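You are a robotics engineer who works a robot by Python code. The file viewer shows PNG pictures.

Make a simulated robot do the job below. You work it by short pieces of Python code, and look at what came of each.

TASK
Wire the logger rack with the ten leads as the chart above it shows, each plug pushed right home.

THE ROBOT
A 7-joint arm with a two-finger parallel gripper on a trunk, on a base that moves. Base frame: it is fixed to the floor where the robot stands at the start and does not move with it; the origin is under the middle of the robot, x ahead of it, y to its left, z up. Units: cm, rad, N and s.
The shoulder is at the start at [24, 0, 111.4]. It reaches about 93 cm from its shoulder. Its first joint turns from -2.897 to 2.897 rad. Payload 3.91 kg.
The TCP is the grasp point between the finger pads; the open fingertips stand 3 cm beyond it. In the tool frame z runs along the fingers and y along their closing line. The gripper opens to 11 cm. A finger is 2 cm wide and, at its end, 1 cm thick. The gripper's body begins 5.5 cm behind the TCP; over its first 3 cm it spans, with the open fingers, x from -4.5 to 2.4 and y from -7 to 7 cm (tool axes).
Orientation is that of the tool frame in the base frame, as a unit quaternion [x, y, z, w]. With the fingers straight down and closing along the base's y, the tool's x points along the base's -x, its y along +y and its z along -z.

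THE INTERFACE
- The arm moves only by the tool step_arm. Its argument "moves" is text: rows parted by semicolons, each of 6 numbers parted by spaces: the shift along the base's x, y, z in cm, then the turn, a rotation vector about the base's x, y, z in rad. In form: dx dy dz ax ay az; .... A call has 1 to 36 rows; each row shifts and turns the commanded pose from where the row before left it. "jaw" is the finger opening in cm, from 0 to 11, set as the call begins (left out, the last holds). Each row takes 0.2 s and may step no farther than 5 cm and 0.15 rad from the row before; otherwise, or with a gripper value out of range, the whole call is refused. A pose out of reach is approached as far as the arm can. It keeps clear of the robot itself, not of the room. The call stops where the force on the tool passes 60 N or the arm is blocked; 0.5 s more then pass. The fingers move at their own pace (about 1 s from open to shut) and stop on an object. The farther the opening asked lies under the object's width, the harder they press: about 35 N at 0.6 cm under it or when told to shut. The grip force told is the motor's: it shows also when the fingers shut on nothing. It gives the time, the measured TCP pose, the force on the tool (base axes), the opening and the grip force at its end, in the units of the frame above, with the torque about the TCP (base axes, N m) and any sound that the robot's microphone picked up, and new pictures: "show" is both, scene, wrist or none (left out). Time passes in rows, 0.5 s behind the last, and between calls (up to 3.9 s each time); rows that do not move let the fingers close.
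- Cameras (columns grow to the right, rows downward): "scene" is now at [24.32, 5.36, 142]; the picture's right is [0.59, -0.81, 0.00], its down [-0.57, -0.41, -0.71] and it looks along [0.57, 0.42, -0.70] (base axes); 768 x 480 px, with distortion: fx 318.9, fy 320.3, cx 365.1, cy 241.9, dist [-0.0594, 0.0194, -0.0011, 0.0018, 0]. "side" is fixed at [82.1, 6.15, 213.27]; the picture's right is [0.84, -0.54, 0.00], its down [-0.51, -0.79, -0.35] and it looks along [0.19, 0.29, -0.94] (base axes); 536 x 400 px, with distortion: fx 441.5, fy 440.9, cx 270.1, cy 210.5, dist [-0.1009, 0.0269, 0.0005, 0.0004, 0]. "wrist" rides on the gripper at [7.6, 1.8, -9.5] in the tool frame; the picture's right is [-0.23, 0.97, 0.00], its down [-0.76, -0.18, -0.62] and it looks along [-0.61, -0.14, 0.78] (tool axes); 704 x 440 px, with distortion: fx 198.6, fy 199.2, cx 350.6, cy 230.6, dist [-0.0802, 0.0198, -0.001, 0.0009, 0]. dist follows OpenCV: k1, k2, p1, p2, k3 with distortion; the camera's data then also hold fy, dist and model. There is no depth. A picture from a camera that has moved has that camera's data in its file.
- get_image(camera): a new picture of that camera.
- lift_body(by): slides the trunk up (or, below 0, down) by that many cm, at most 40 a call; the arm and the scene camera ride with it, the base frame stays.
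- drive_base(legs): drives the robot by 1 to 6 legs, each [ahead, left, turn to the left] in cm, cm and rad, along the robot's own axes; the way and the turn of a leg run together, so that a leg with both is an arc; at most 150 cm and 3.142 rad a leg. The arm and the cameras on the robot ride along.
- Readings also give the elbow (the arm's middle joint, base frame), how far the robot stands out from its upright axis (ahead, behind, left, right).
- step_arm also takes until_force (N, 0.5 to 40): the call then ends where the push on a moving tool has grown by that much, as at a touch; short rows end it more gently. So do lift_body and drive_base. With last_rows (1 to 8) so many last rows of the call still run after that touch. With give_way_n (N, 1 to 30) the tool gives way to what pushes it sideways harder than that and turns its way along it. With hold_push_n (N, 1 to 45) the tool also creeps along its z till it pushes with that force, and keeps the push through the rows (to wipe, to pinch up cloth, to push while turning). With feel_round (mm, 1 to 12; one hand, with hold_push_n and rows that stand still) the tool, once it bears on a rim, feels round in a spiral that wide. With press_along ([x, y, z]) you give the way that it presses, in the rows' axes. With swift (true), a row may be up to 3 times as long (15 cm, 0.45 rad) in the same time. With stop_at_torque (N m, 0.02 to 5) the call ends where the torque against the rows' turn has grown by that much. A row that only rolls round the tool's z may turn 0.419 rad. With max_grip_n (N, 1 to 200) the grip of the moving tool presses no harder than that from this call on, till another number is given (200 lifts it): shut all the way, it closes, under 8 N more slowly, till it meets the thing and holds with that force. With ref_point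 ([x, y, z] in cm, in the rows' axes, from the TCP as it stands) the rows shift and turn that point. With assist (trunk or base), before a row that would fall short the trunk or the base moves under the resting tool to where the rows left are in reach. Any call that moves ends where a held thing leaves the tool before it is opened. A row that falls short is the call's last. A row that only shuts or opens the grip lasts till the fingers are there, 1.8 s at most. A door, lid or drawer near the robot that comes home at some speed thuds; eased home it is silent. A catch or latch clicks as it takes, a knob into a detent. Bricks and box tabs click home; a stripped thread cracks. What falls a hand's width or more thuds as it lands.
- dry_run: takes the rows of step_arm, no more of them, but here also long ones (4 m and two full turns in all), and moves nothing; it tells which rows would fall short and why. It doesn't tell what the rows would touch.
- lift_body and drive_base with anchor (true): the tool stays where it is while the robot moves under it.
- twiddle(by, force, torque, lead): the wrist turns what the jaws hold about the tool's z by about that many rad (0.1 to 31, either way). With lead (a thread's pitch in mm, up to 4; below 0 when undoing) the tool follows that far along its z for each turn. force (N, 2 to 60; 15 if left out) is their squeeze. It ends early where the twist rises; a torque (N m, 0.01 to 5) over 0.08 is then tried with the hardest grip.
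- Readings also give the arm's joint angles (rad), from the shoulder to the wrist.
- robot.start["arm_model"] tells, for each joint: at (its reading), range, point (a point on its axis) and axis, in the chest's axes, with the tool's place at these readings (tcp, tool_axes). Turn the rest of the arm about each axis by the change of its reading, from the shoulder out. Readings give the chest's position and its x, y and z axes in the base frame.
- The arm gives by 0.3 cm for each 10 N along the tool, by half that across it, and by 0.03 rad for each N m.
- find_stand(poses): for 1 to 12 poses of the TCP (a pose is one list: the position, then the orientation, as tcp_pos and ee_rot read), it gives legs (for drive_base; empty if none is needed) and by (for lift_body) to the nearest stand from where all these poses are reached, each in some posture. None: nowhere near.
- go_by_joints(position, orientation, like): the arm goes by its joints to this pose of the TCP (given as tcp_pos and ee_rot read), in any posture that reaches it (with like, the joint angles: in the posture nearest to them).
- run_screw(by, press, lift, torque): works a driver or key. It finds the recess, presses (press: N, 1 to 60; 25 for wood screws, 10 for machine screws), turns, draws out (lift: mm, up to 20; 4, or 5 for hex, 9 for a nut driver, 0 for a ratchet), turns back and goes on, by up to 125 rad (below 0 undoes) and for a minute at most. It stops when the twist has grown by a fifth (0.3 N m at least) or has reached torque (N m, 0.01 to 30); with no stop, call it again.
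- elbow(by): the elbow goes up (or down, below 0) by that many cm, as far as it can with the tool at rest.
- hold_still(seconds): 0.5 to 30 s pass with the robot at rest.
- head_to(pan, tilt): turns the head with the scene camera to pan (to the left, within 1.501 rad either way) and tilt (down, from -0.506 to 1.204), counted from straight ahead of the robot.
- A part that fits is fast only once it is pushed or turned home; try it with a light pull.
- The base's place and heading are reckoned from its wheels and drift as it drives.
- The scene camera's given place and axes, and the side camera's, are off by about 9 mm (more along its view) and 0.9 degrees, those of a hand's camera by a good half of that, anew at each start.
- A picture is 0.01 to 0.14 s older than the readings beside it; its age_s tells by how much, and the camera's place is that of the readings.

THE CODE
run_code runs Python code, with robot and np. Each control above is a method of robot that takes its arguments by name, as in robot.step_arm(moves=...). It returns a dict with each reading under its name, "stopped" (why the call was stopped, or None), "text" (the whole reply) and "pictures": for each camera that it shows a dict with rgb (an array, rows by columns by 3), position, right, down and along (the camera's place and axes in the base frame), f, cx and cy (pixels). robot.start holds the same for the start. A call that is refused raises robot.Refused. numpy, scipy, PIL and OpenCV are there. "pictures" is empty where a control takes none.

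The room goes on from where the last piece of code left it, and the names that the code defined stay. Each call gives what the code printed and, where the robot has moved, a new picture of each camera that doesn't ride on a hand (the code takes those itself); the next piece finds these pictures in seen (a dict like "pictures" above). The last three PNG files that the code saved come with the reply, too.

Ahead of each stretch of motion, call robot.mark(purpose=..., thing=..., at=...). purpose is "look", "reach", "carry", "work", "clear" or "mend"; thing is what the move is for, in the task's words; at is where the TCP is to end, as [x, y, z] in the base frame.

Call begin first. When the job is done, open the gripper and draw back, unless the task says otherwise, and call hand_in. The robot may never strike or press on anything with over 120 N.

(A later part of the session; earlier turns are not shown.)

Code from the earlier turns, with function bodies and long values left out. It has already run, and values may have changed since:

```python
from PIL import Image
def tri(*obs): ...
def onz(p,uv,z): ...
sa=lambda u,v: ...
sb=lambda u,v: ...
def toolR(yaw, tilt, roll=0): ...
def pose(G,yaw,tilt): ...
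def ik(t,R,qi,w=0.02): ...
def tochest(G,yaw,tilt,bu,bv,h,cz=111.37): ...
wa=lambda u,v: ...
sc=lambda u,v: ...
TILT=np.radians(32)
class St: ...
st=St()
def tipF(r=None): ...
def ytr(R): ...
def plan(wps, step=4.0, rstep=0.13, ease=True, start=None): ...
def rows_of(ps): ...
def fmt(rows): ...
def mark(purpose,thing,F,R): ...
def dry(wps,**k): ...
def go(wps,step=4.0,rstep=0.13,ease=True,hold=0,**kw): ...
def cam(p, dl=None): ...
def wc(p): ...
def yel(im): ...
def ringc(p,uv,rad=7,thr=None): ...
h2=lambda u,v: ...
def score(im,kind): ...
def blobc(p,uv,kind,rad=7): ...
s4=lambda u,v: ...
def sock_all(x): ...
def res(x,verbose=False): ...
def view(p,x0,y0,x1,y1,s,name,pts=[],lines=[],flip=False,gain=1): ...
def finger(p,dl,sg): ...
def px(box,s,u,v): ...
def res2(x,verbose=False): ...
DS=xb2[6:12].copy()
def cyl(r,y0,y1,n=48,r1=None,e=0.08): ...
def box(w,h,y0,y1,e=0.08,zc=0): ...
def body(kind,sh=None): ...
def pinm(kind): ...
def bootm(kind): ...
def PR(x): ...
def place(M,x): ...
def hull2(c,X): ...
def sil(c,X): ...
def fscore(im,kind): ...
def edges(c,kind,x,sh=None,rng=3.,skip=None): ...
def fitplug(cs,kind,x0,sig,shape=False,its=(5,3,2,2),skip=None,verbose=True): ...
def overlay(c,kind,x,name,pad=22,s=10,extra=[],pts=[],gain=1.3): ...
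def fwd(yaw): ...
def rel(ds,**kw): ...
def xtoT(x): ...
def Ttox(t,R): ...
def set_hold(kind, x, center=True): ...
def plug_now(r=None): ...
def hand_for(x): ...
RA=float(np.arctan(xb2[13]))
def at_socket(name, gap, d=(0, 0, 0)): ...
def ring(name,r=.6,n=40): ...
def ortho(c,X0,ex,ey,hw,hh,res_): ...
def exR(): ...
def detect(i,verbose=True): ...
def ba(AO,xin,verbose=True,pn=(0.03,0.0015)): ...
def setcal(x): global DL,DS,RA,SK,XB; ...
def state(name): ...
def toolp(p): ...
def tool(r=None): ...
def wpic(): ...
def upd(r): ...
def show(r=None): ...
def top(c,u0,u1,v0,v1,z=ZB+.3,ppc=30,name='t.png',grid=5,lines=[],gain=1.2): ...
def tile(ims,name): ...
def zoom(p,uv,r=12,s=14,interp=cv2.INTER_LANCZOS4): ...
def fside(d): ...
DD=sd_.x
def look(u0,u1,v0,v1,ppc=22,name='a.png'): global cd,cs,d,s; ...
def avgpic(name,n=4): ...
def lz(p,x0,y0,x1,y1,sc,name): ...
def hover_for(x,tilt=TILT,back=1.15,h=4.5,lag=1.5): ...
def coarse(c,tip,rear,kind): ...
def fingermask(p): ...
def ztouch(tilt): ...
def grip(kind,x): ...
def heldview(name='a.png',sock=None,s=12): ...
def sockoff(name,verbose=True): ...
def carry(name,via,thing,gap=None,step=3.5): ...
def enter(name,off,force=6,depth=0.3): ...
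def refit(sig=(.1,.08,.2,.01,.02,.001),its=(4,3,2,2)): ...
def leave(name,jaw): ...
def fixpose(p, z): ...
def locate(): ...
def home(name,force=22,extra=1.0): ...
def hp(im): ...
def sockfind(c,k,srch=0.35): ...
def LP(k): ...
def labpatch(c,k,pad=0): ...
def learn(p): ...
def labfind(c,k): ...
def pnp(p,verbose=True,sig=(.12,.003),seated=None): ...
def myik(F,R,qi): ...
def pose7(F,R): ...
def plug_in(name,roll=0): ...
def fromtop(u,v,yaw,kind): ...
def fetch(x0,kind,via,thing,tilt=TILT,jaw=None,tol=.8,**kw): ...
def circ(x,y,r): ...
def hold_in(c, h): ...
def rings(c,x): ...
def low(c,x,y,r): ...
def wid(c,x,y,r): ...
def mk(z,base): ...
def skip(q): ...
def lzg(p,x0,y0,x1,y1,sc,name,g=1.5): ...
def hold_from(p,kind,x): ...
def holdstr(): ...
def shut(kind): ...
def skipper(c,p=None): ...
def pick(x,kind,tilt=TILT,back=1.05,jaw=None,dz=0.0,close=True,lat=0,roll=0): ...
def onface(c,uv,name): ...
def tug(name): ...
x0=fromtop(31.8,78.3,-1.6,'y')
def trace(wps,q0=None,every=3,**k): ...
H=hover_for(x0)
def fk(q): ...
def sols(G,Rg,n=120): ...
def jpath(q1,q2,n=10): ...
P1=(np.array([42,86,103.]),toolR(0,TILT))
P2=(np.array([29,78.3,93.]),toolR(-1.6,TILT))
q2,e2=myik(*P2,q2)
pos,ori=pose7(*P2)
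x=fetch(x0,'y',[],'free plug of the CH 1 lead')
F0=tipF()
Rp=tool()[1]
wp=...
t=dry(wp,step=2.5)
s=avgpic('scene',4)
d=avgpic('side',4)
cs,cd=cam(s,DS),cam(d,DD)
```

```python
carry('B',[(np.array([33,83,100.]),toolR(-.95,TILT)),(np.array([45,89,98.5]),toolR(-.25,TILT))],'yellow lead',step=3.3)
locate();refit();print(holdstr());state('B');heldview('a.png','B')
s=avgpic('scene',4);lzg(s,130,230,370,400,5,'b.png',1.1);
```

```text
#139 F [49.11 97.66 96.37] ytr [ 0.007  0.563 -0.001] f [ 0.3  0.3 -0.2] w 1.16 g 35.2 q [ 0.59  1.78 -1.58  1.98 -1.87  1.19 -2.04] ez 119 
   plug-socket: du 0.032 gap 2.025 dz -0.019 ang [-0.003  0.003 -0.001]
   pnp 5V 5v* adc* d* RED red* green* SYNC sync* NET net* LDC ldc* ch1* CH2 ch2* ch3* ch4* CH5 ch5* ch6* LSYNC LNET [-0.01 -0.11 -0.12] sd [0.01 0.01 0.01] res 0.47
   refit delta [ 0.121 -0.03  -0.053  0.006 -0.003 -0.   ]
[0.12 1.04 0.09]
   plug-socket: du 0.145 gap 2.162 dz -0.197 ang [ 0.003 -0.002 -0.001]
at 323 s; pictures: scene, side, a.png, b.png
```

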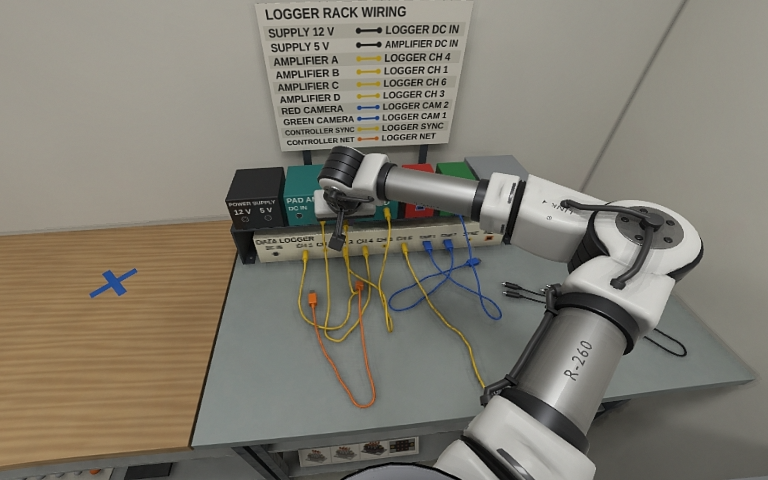

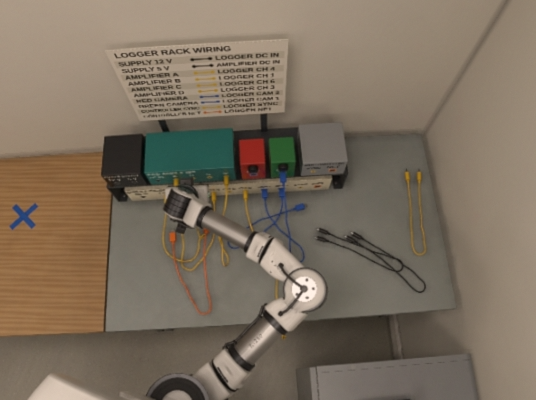

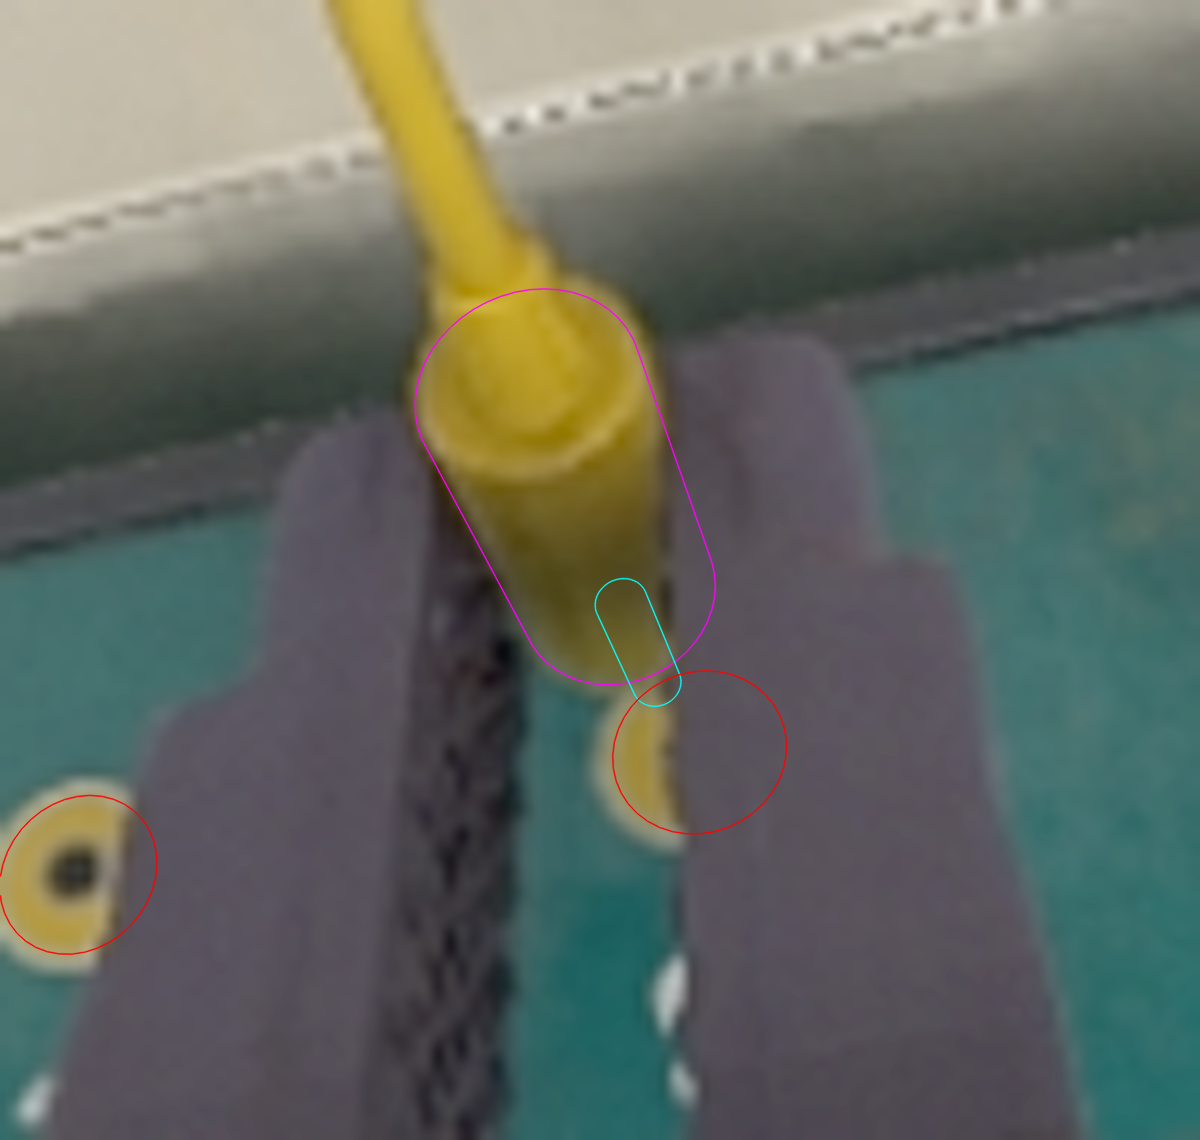

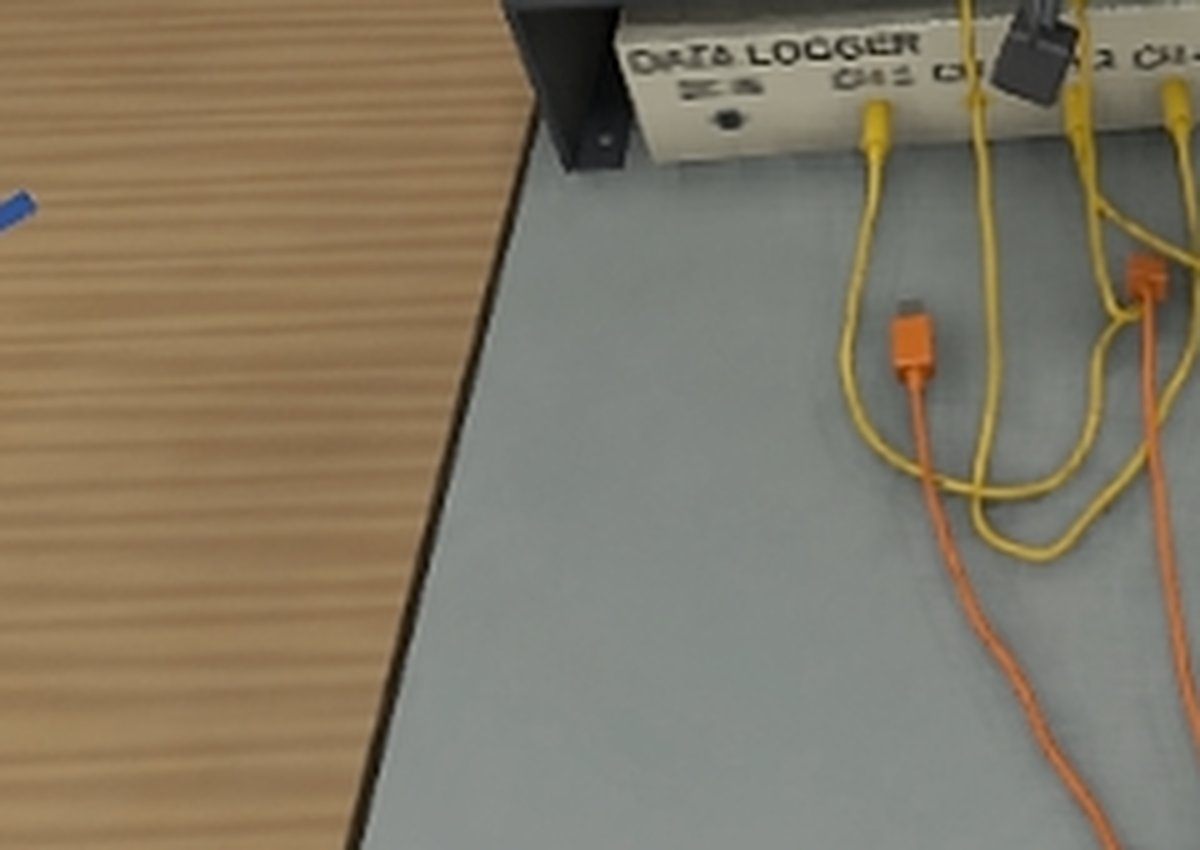

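```python
ok=plug_in('B');print(ok);heldview('a.png','B')
look(25,80,57,102,ppc=24,name='b.png');top(cd,25,80,57,102,ppc=24,name='c.png');
```

```text
plug-socket: du 0.145 gap 2.162 dz -0.197 ang [ 0.003 -0.002 -0.001]
#140 F [48.98 97.86 96.45] ytr [0.008 0.562 0.001] f [-0.  -0.8  0.6] w 1.16 g 35.3 q [ 0.58  1.79 -1.58  1.97 -1.87  1.19 -2.04] ez 119 
   pnp 5V 5v* ADC adc* d* RED red* green* SYNC sync* NET net* LDC ldc* ch1* CH2 ch2* ch3* ch4* CH5 ch5* ch6* LSYNC [-0.06  0.01  0.01] sd [0.01 0.01 0.01] res 0.97
   plug-socket: du -0.030 gap 1.849 dz 0.005 ang [ 0.003 -0.003 -0.001]
#141 F [48.99 99.26 96.56] ytr [ 0.008  0.552 -0.   ] f [-0.1 -1.3 -3.5] w 1.16 g 35.4 q [ 0.55  1.78 -1.58  1.92 -1.85  1.19 -2.08] ez 119 ['stopped in row 10: the force on the tool changed by as much ']
   pnp 5V 5v* ADC adc* C c* d* RED red* green* SYNC sync* LDC ldc* ch1* CH2 ch2* ch3* ch4* CH5 ch5* ch6* LSYNC [-0.04 -0.04 -0.13] sd [0.01 0.01 0.01] res 1.06
   plug-socket: du 0.011 gap 0.498 dz -0.031 ang [ 0.003 -0.014 -0.001]
   plug-socket: du 0.011 gap 0.498 dz -0.031 ang [ 0.003 -0.014 -0.001]
#142 F [49.02 99.83 96.43] ytr [0.007 0.541 0.003] f [ 0.7 -5.3 -0.3] w 1.16 g 34.5 q [ 0.54  1.78 -1.58  1.89 -1.83  1.19 -2.1 ] ez 119 ['heard: snap', 'stopped in row 9: the force on the tool changed by as much a']
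#143 F [49.   99.81 96.44] ytr [0.008 0.558 0.001] f [ 0.2  1.5 -3.5] w 1.16 g 35.3 q [ 0.55  1.78 -1.58  1.9  -1.85  1.18 -2.08] ez 119 
   pnp 5v* ADC adc* C c* d* RED red* green* SYNC sync* LDC ldc* ch1* CH2 ch2* ch4* CH5 ch5* ch6* LSYNC [-0.05 -0.05 -0.02] sd [0.01 0.01 0.01] res 1.2
   plug-socket: du 0.019 gap -0.049 dz -0.037 ang [ 0.004 -0.007  0.002]
    B ['heard: snap'] pull 1.5 gap -0.05
True
at 331 s; pictures: scene, side, a.png, b.png, c.png
```

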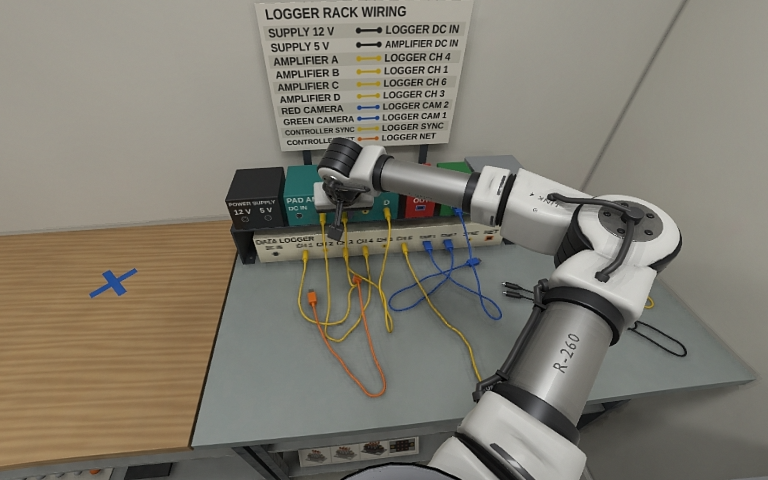

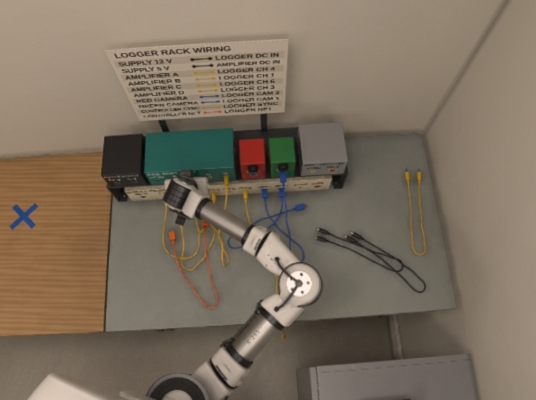

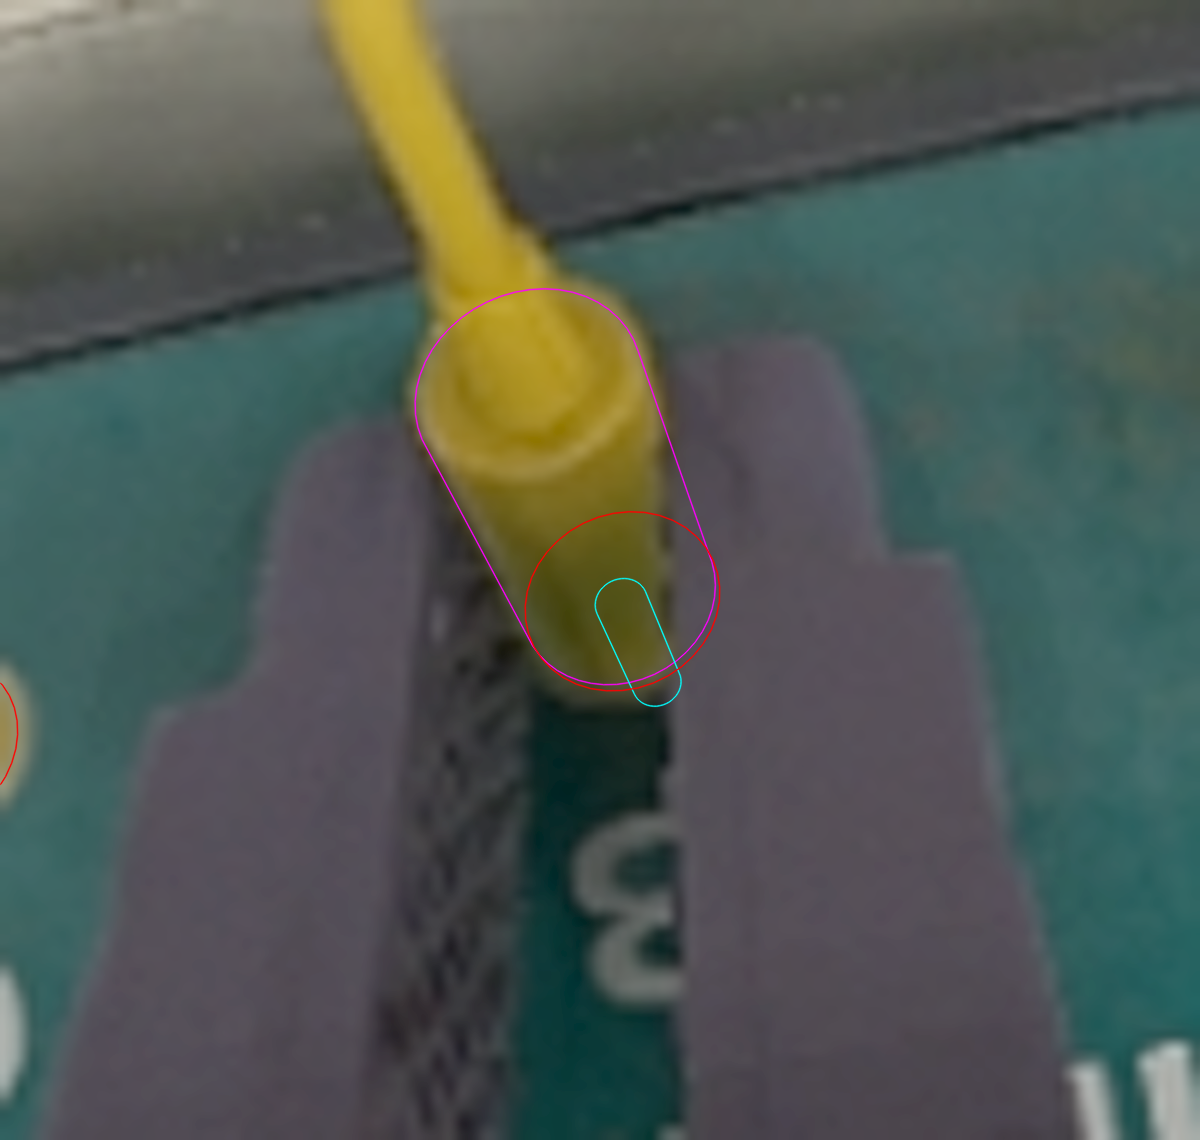

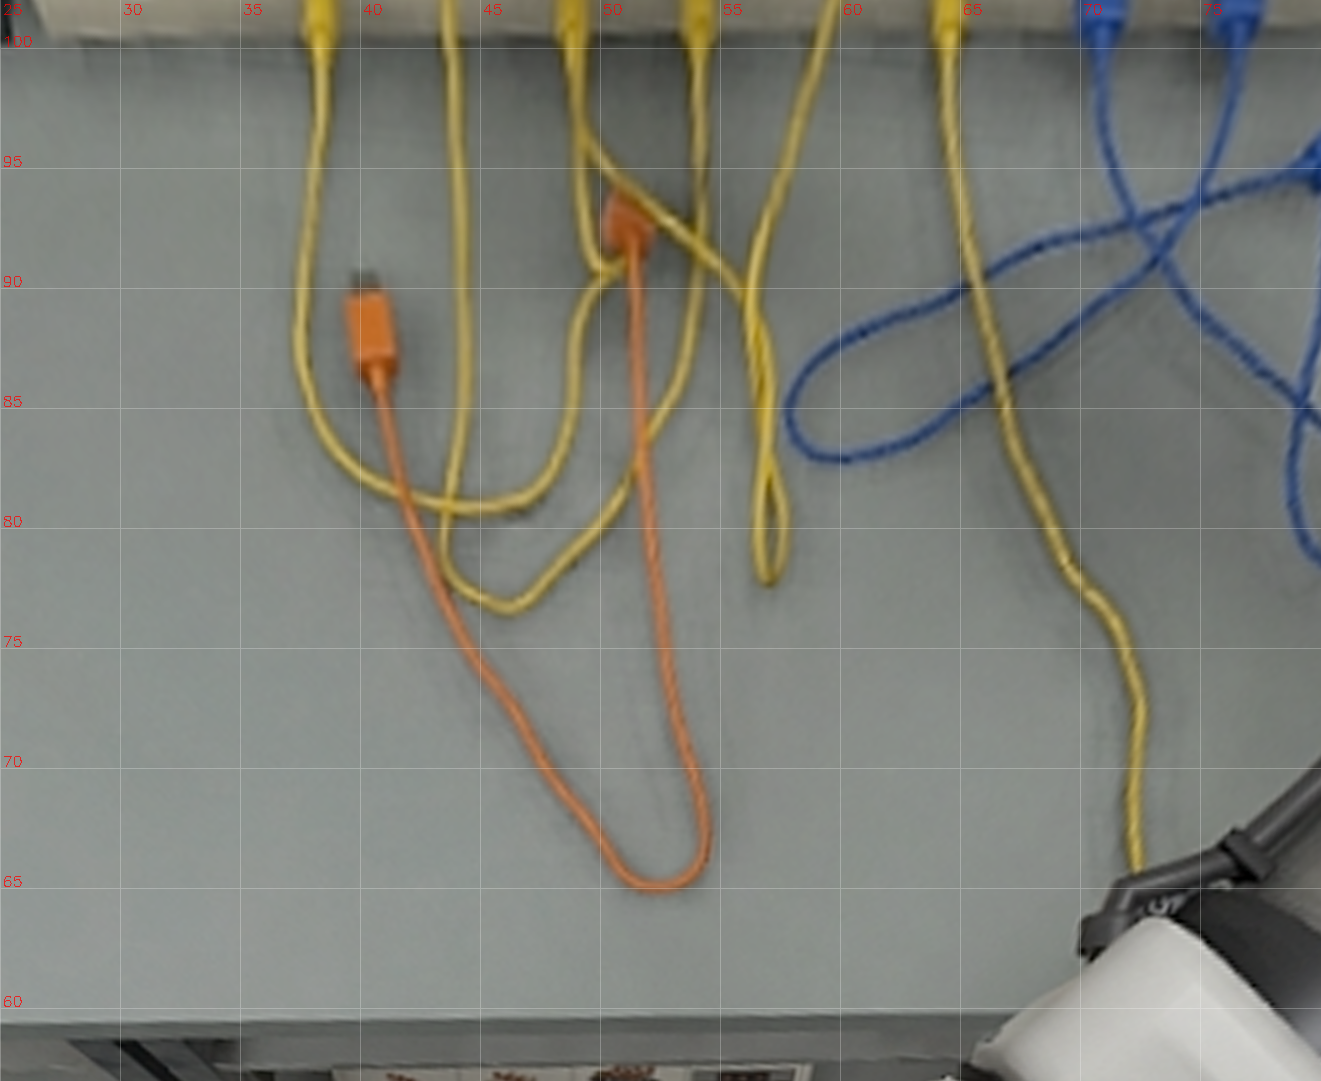

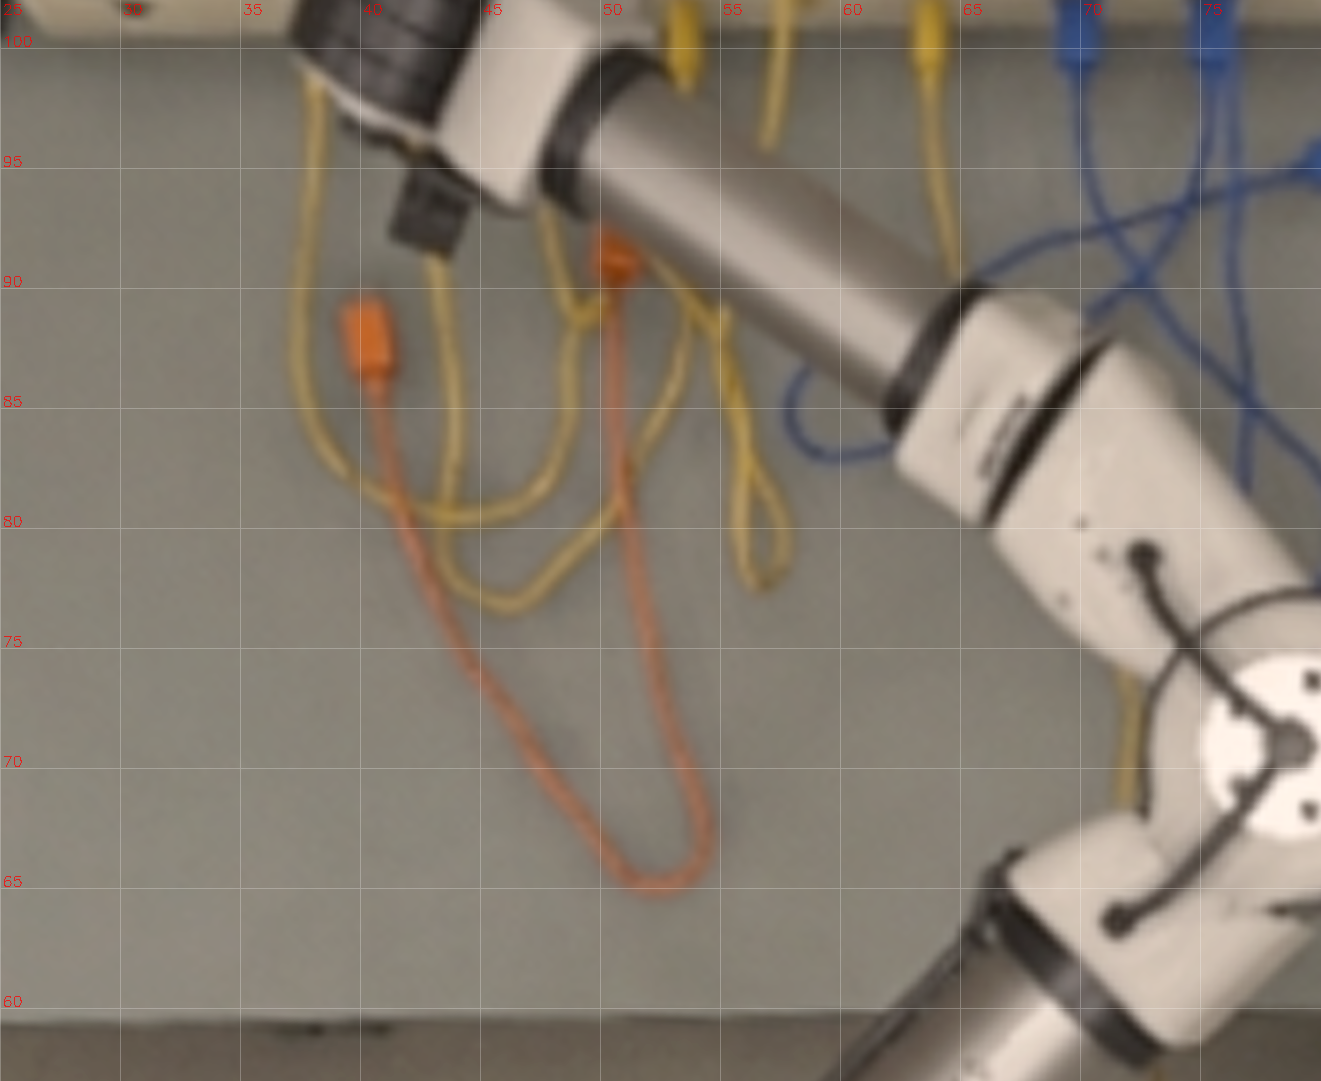

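```python
Rb=toolR(-1.35,TILT);H=(np.array([73.3,90.2,87.8]),Rb)
F0,R0=tipF(),tool()[1];f=fwd(RA)
via=[(np.array([62,85,101.]),toolR(-.6,TILT)),(np.array([72,87.5,96.]),toolR(-1.3,TILT)),H]
t=dry([(F0-1.0*f+[0,0,1.8],R0),(F0-6*f+[0,0,4.5],R0)]+via+[(np.array([78.5,91.7,87]),Rb),(np.array([81.6,92.6,82.4]),Rb),(np.array([78,91.7,87.5]),Rb),(np.array([69,89,89]),toolR(-.9,TILT)),(np.array([66.9,94,96.4]),toolR(0,TILT)),(np.array([66.9,99.7,96.4]),toolR(0,TILT))]);print(t)
if t=='every row is in reach':
    wp=leave('B',2.7)+via;mark('reach','free plug of the CAM 2 lead',*H);go(wp);locate()
    Image.fromarray(st.W[-1]['rgb']).resize((1408,880),Image.LANCZOS).save('a.png')
    x=fitplug([wc(st.p)],'b',fromtop(81,95.2,-1.3,'b'),[.4,.4,.01,.15,.01,.01],its=(7,4,3,2));overlay(wc(st.p),'b',x,'b.png',pad=40,s=8);print(x)
```

```text
every row is in reach
#144 F [49.01 99.64 96.49] ytr [0.009 0.558 0.001] f [ 0.1  1.4 -1.3] w 2.67 g 0.1 q [ 0.55  1.78 -1.58  1.9  -1.85  1.18 -2.08] ez 119 
#145 F [73.24 90.44 87.53] ytr [-1.346  0.561  0.001] f [-0.7  0.1 -0.1] w 2.67 g 0.1 q [ 0.73  1.74 -1.8   1.85 -1.95  1.58 -1.03] ez 117 
   pnp cam1* cam2* LSYNC [-0.04  0.05  0.06] sd [0.05 0.06 0.05] res 0.04
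fit [82.191 95.634 82.6   -1.309 -0.001 -0.001] n [27] med 0.12
[82.191 95.634 82.6   -1.309 -0.001 -0.001]
at 335 s; pictures: scene, side, a.png, b.png
```

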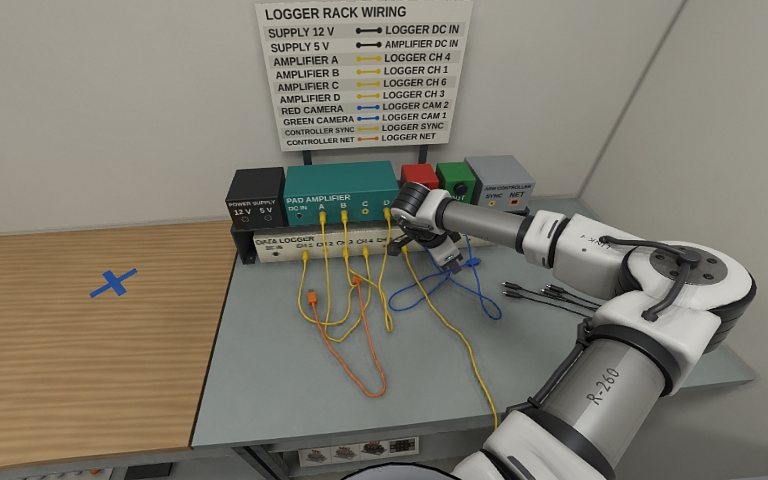

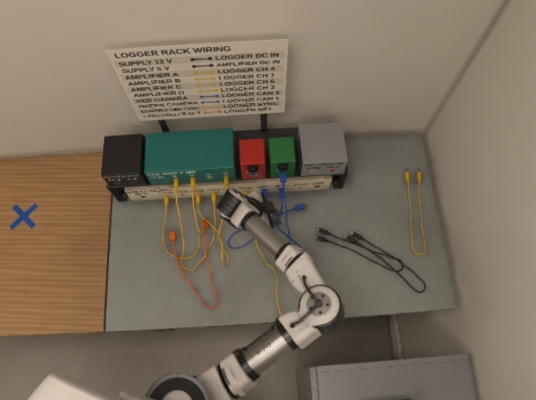

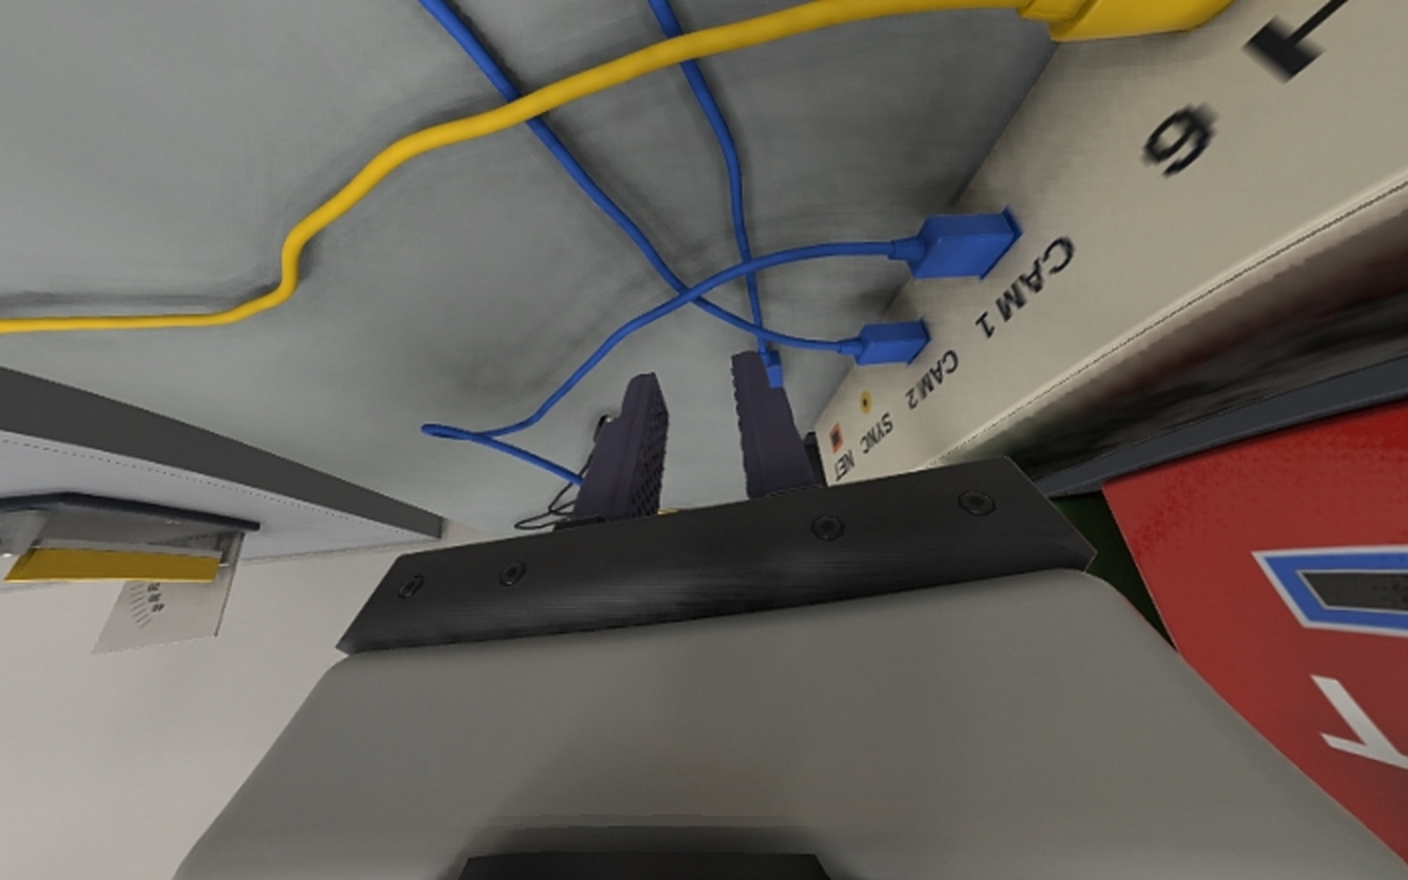

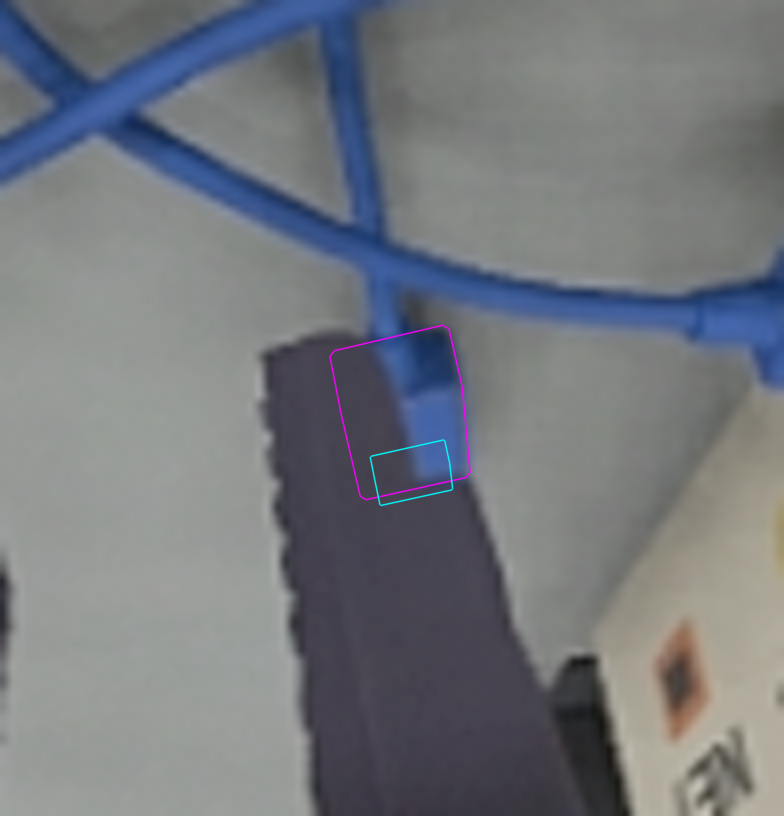

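```python
G=np.array([81.5,92.7,82.6]);mark('reach','free plug of the CAM 2 lead',G,Rb)
go([(np.array([77.8,91.6,87.2]),Rb)],step=2.0,until_force=4)
if not st.r['stopped']:
    go([(np.array([80.0,92.3,85.0]),Rb),(G,Rb)],step=1.2,until_force=4,jaw=8.2)
locate()
Image.fromarray(st.p['rgb']).resize((1408,880),Image.LANCZOS).save('a.png');s=avgpic('scene',3);lzg(s,380,150,560,340,6,'b.png',1.1);
```

```text
#146 F [77.8  91.42 87.52] ytr [-1.355  0.557  0.001] f [0.4 0.5 0. ] w 2.67 g 0.0 q [ 0.77  1.74 -1.81  1.76 -1.96  1.52 -1.14] ez 117 
#147 F [81.4  92.62 82.58] ytr [-1.348  0.558  0.   ] f [-2.3  0.3  1.8] w 8.16 g 0.1 q [ 0.76  1.67 -1.89  1.65 -2.04  1.42 -1.2 ] ez 114 
   pnp cam2* [-0.05  0.03 -0.03] sd [0.07 0.1  0.04] res 0.01
at 341 s; pictures: scene, side, a.png, b.png
```

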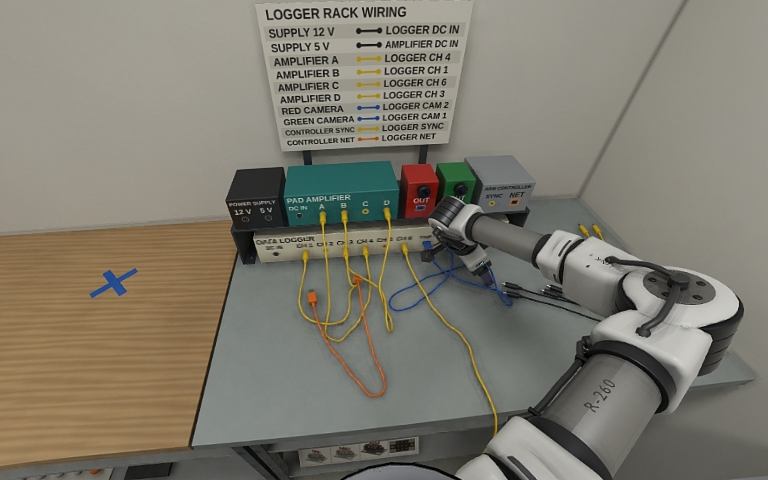

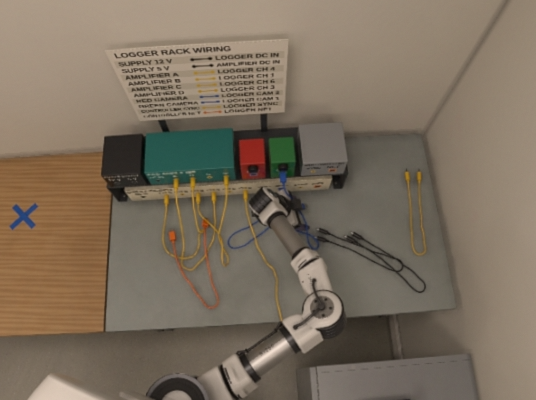

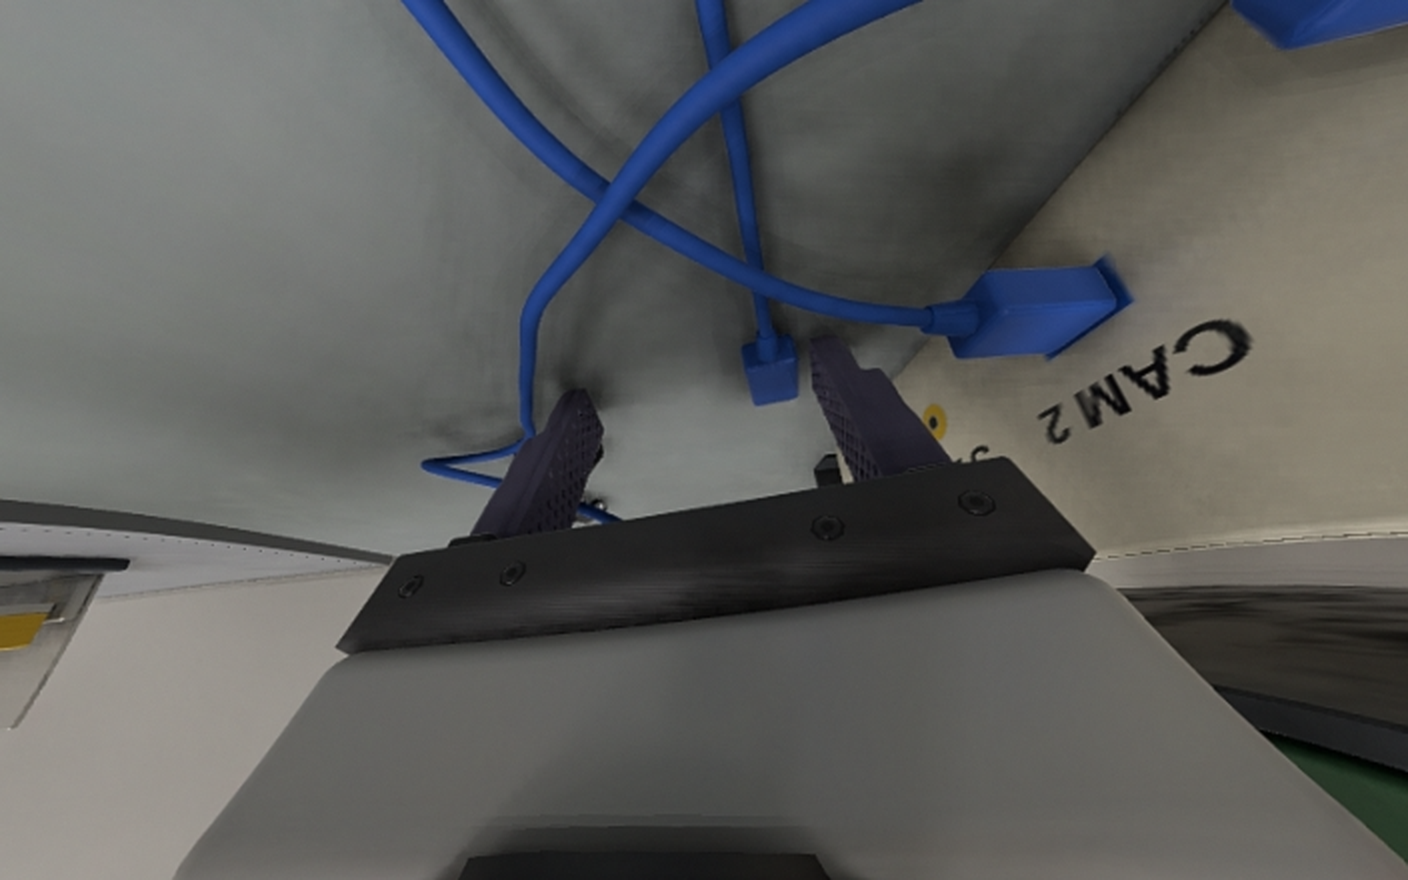

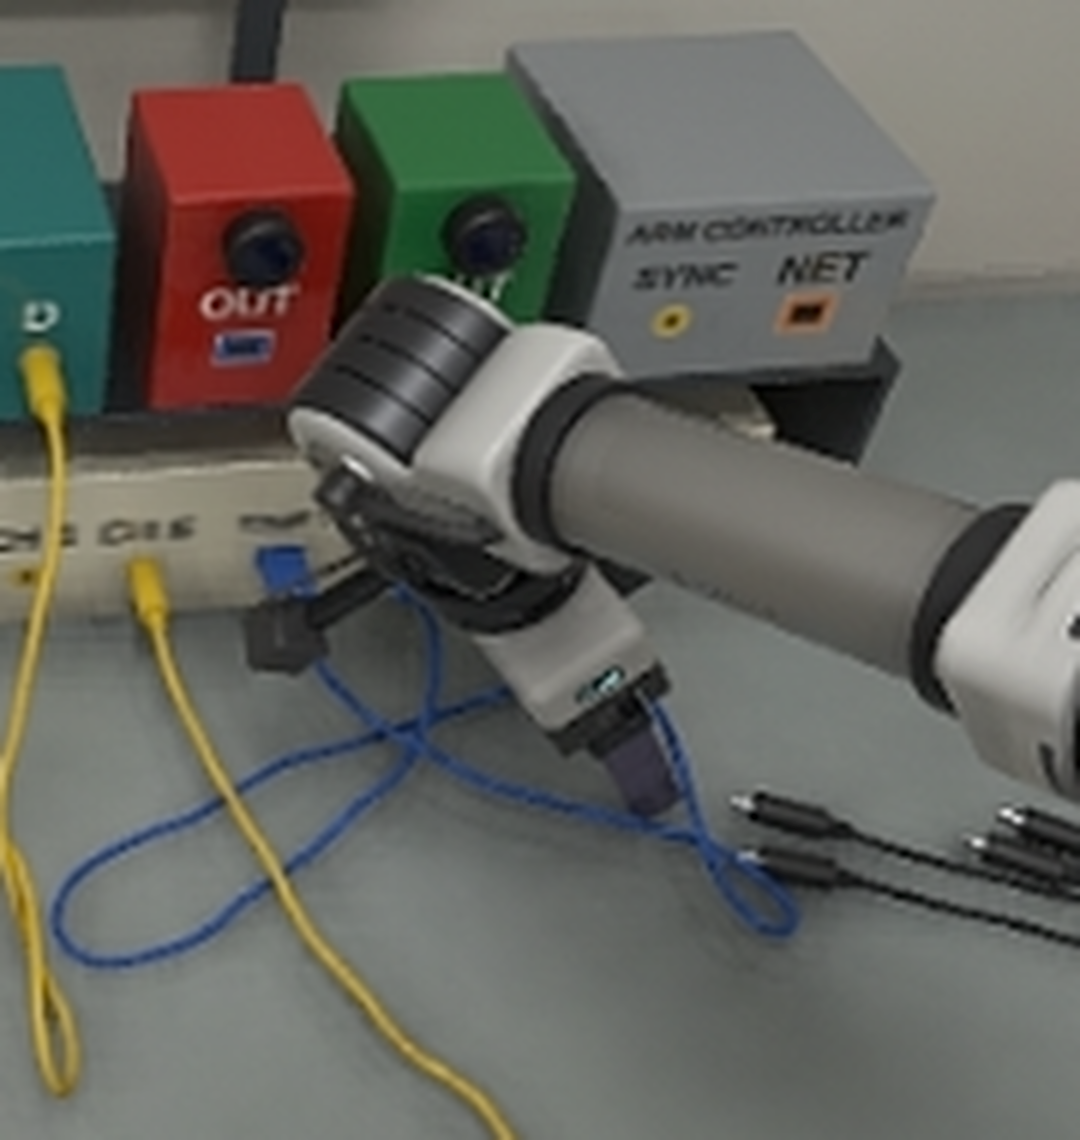

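```python
rel([[0,0,.08],[0,0,0],[0,0,0],[0,0,0]],jaw=2.5);locate()
F=tipF();x0=np.r_[F[:2]+1.0*fwd(-1.45)[:2]+[0,.3],82.6,-1.45,0,0];c=wc(st.p)
x=fitplug([c],'b',x0,[.5,.5,.01,.2,.01,.01],its=(8,5,3,2),skip=skipper(c));overlay(c,'b',x,'b.png',pad=30,s=10);print(F,x,(x[:3]-F)@fwd(x[3]))
```

```text
#148 F [81.44 92.61 82.59] ytr [-1.349  0.558 -0.   ] f [ 0.2 -0.3  0.1] w 2.54 g 0.1 q [ 0.76  1.67 -1.89  1.65 -2.04  1.42 -1.2 ] ez 114 
   pnp cam2* LSYNC [-0.01  0.08 -0.04] sd [0.03 0.04 0.03] res 0.04
fit [83.056 92.732 82.603 -1.533 -0.001  0.   ] n [90] med 0.19
[81.431 92.681 82.543] [83.056 92.732 82.603 -1.533 -0.001  0.   ] 1.6258673654421743
at 343 s; pictures: scene, side, b.png
```

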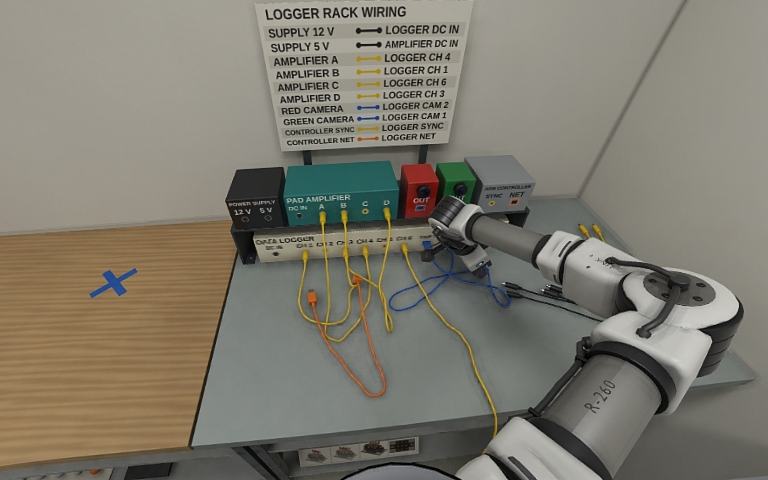

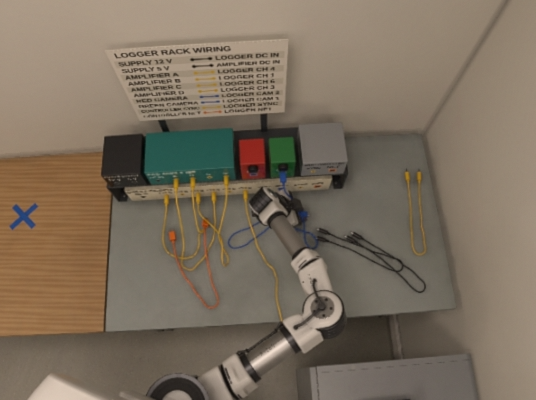

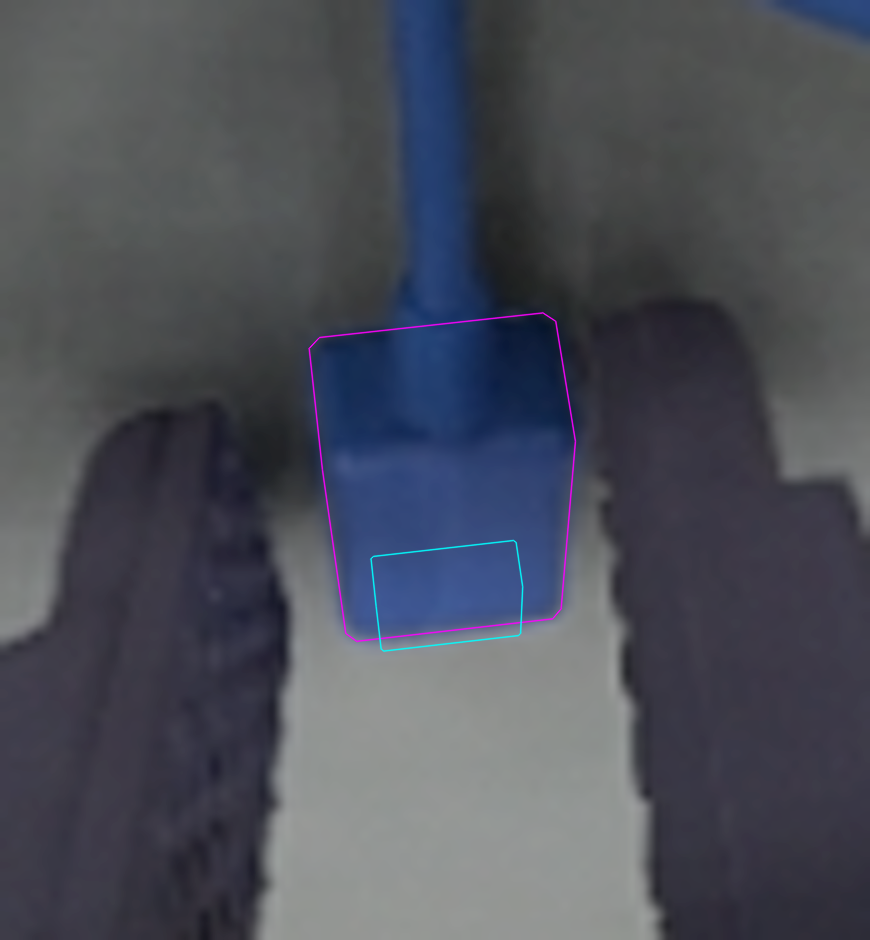

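```python
rel([[.25,0,0,0,0,-.045],[.22,0,-.1,0,0,-.045]],until_force=5)
c=wc(st.p);x0=x.copy();x0[2]=tipF()[2]+.09
st.xpre=fitplug([c],'b',x0,[.3,.3,.03,.1,.01,.01],its=(5,3,2),skip=skipper(c));st.ppre=st.p;shut('b');refit();print(holdstr());heldview('b.png')
F0=tipF();Rp=tool()[1]
wp=[(F0+[-1.2,-.3,2.2],Rp),(np.array([77.5,91.5,87.8]),toolR(-1.35,TILT)),(np.array([72.5,90,90.]),toolR(-1.2,TILT))]
mark('carry','blue lead to RED',*wp[-1]);go(wp,step=1.5,until_force=4)
Image.fromarray(st.p['rgb']).resize((1408,880),Image.LANCZOS).save('a.png')
```

```text
#149 F [81.8  92.51 82.65] ytr [-1.435  0.561  0.   ] f [-3.2 -1.4  2.3] w 2.54 g 0.4 q [ 0.74  1.66 -1.88  1.61 -2.02  1.46 -1.14] ez 113 
fit [82.974 92.611 82.751 -1.534 -0.001  0.001] n [93] med 0.17
#150 F [81.85 92.49 82.43] ytr [-1.436  0.561  0.003] f [-1.9 -0.3  2.4] w 1.68 g 34.7 q [ 0.74  1.66 -1.88  1.61 -2.02  1.46 -1.14] ez 113 
   hold [0.   1.18 0.1 ]
   refit delta [ 0.001 -0.079  0.047  0.01  -0.005  0.   ]
[0.08 1.17 0.14]
#151 F [80.9  92.4  84.21] ytr [-1.436  0.56   0.004] f [-0.1 -1.1 -1.4] w 1.68 g 34.8 q [ 0.75  1.69 -1.86  1.64 -2.    1.48 -1.13] ez 114 ['stopped in row 3: the force on the tool changed by as much a']
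at 346 s; pictures: scene, side, b.png, a.png
```

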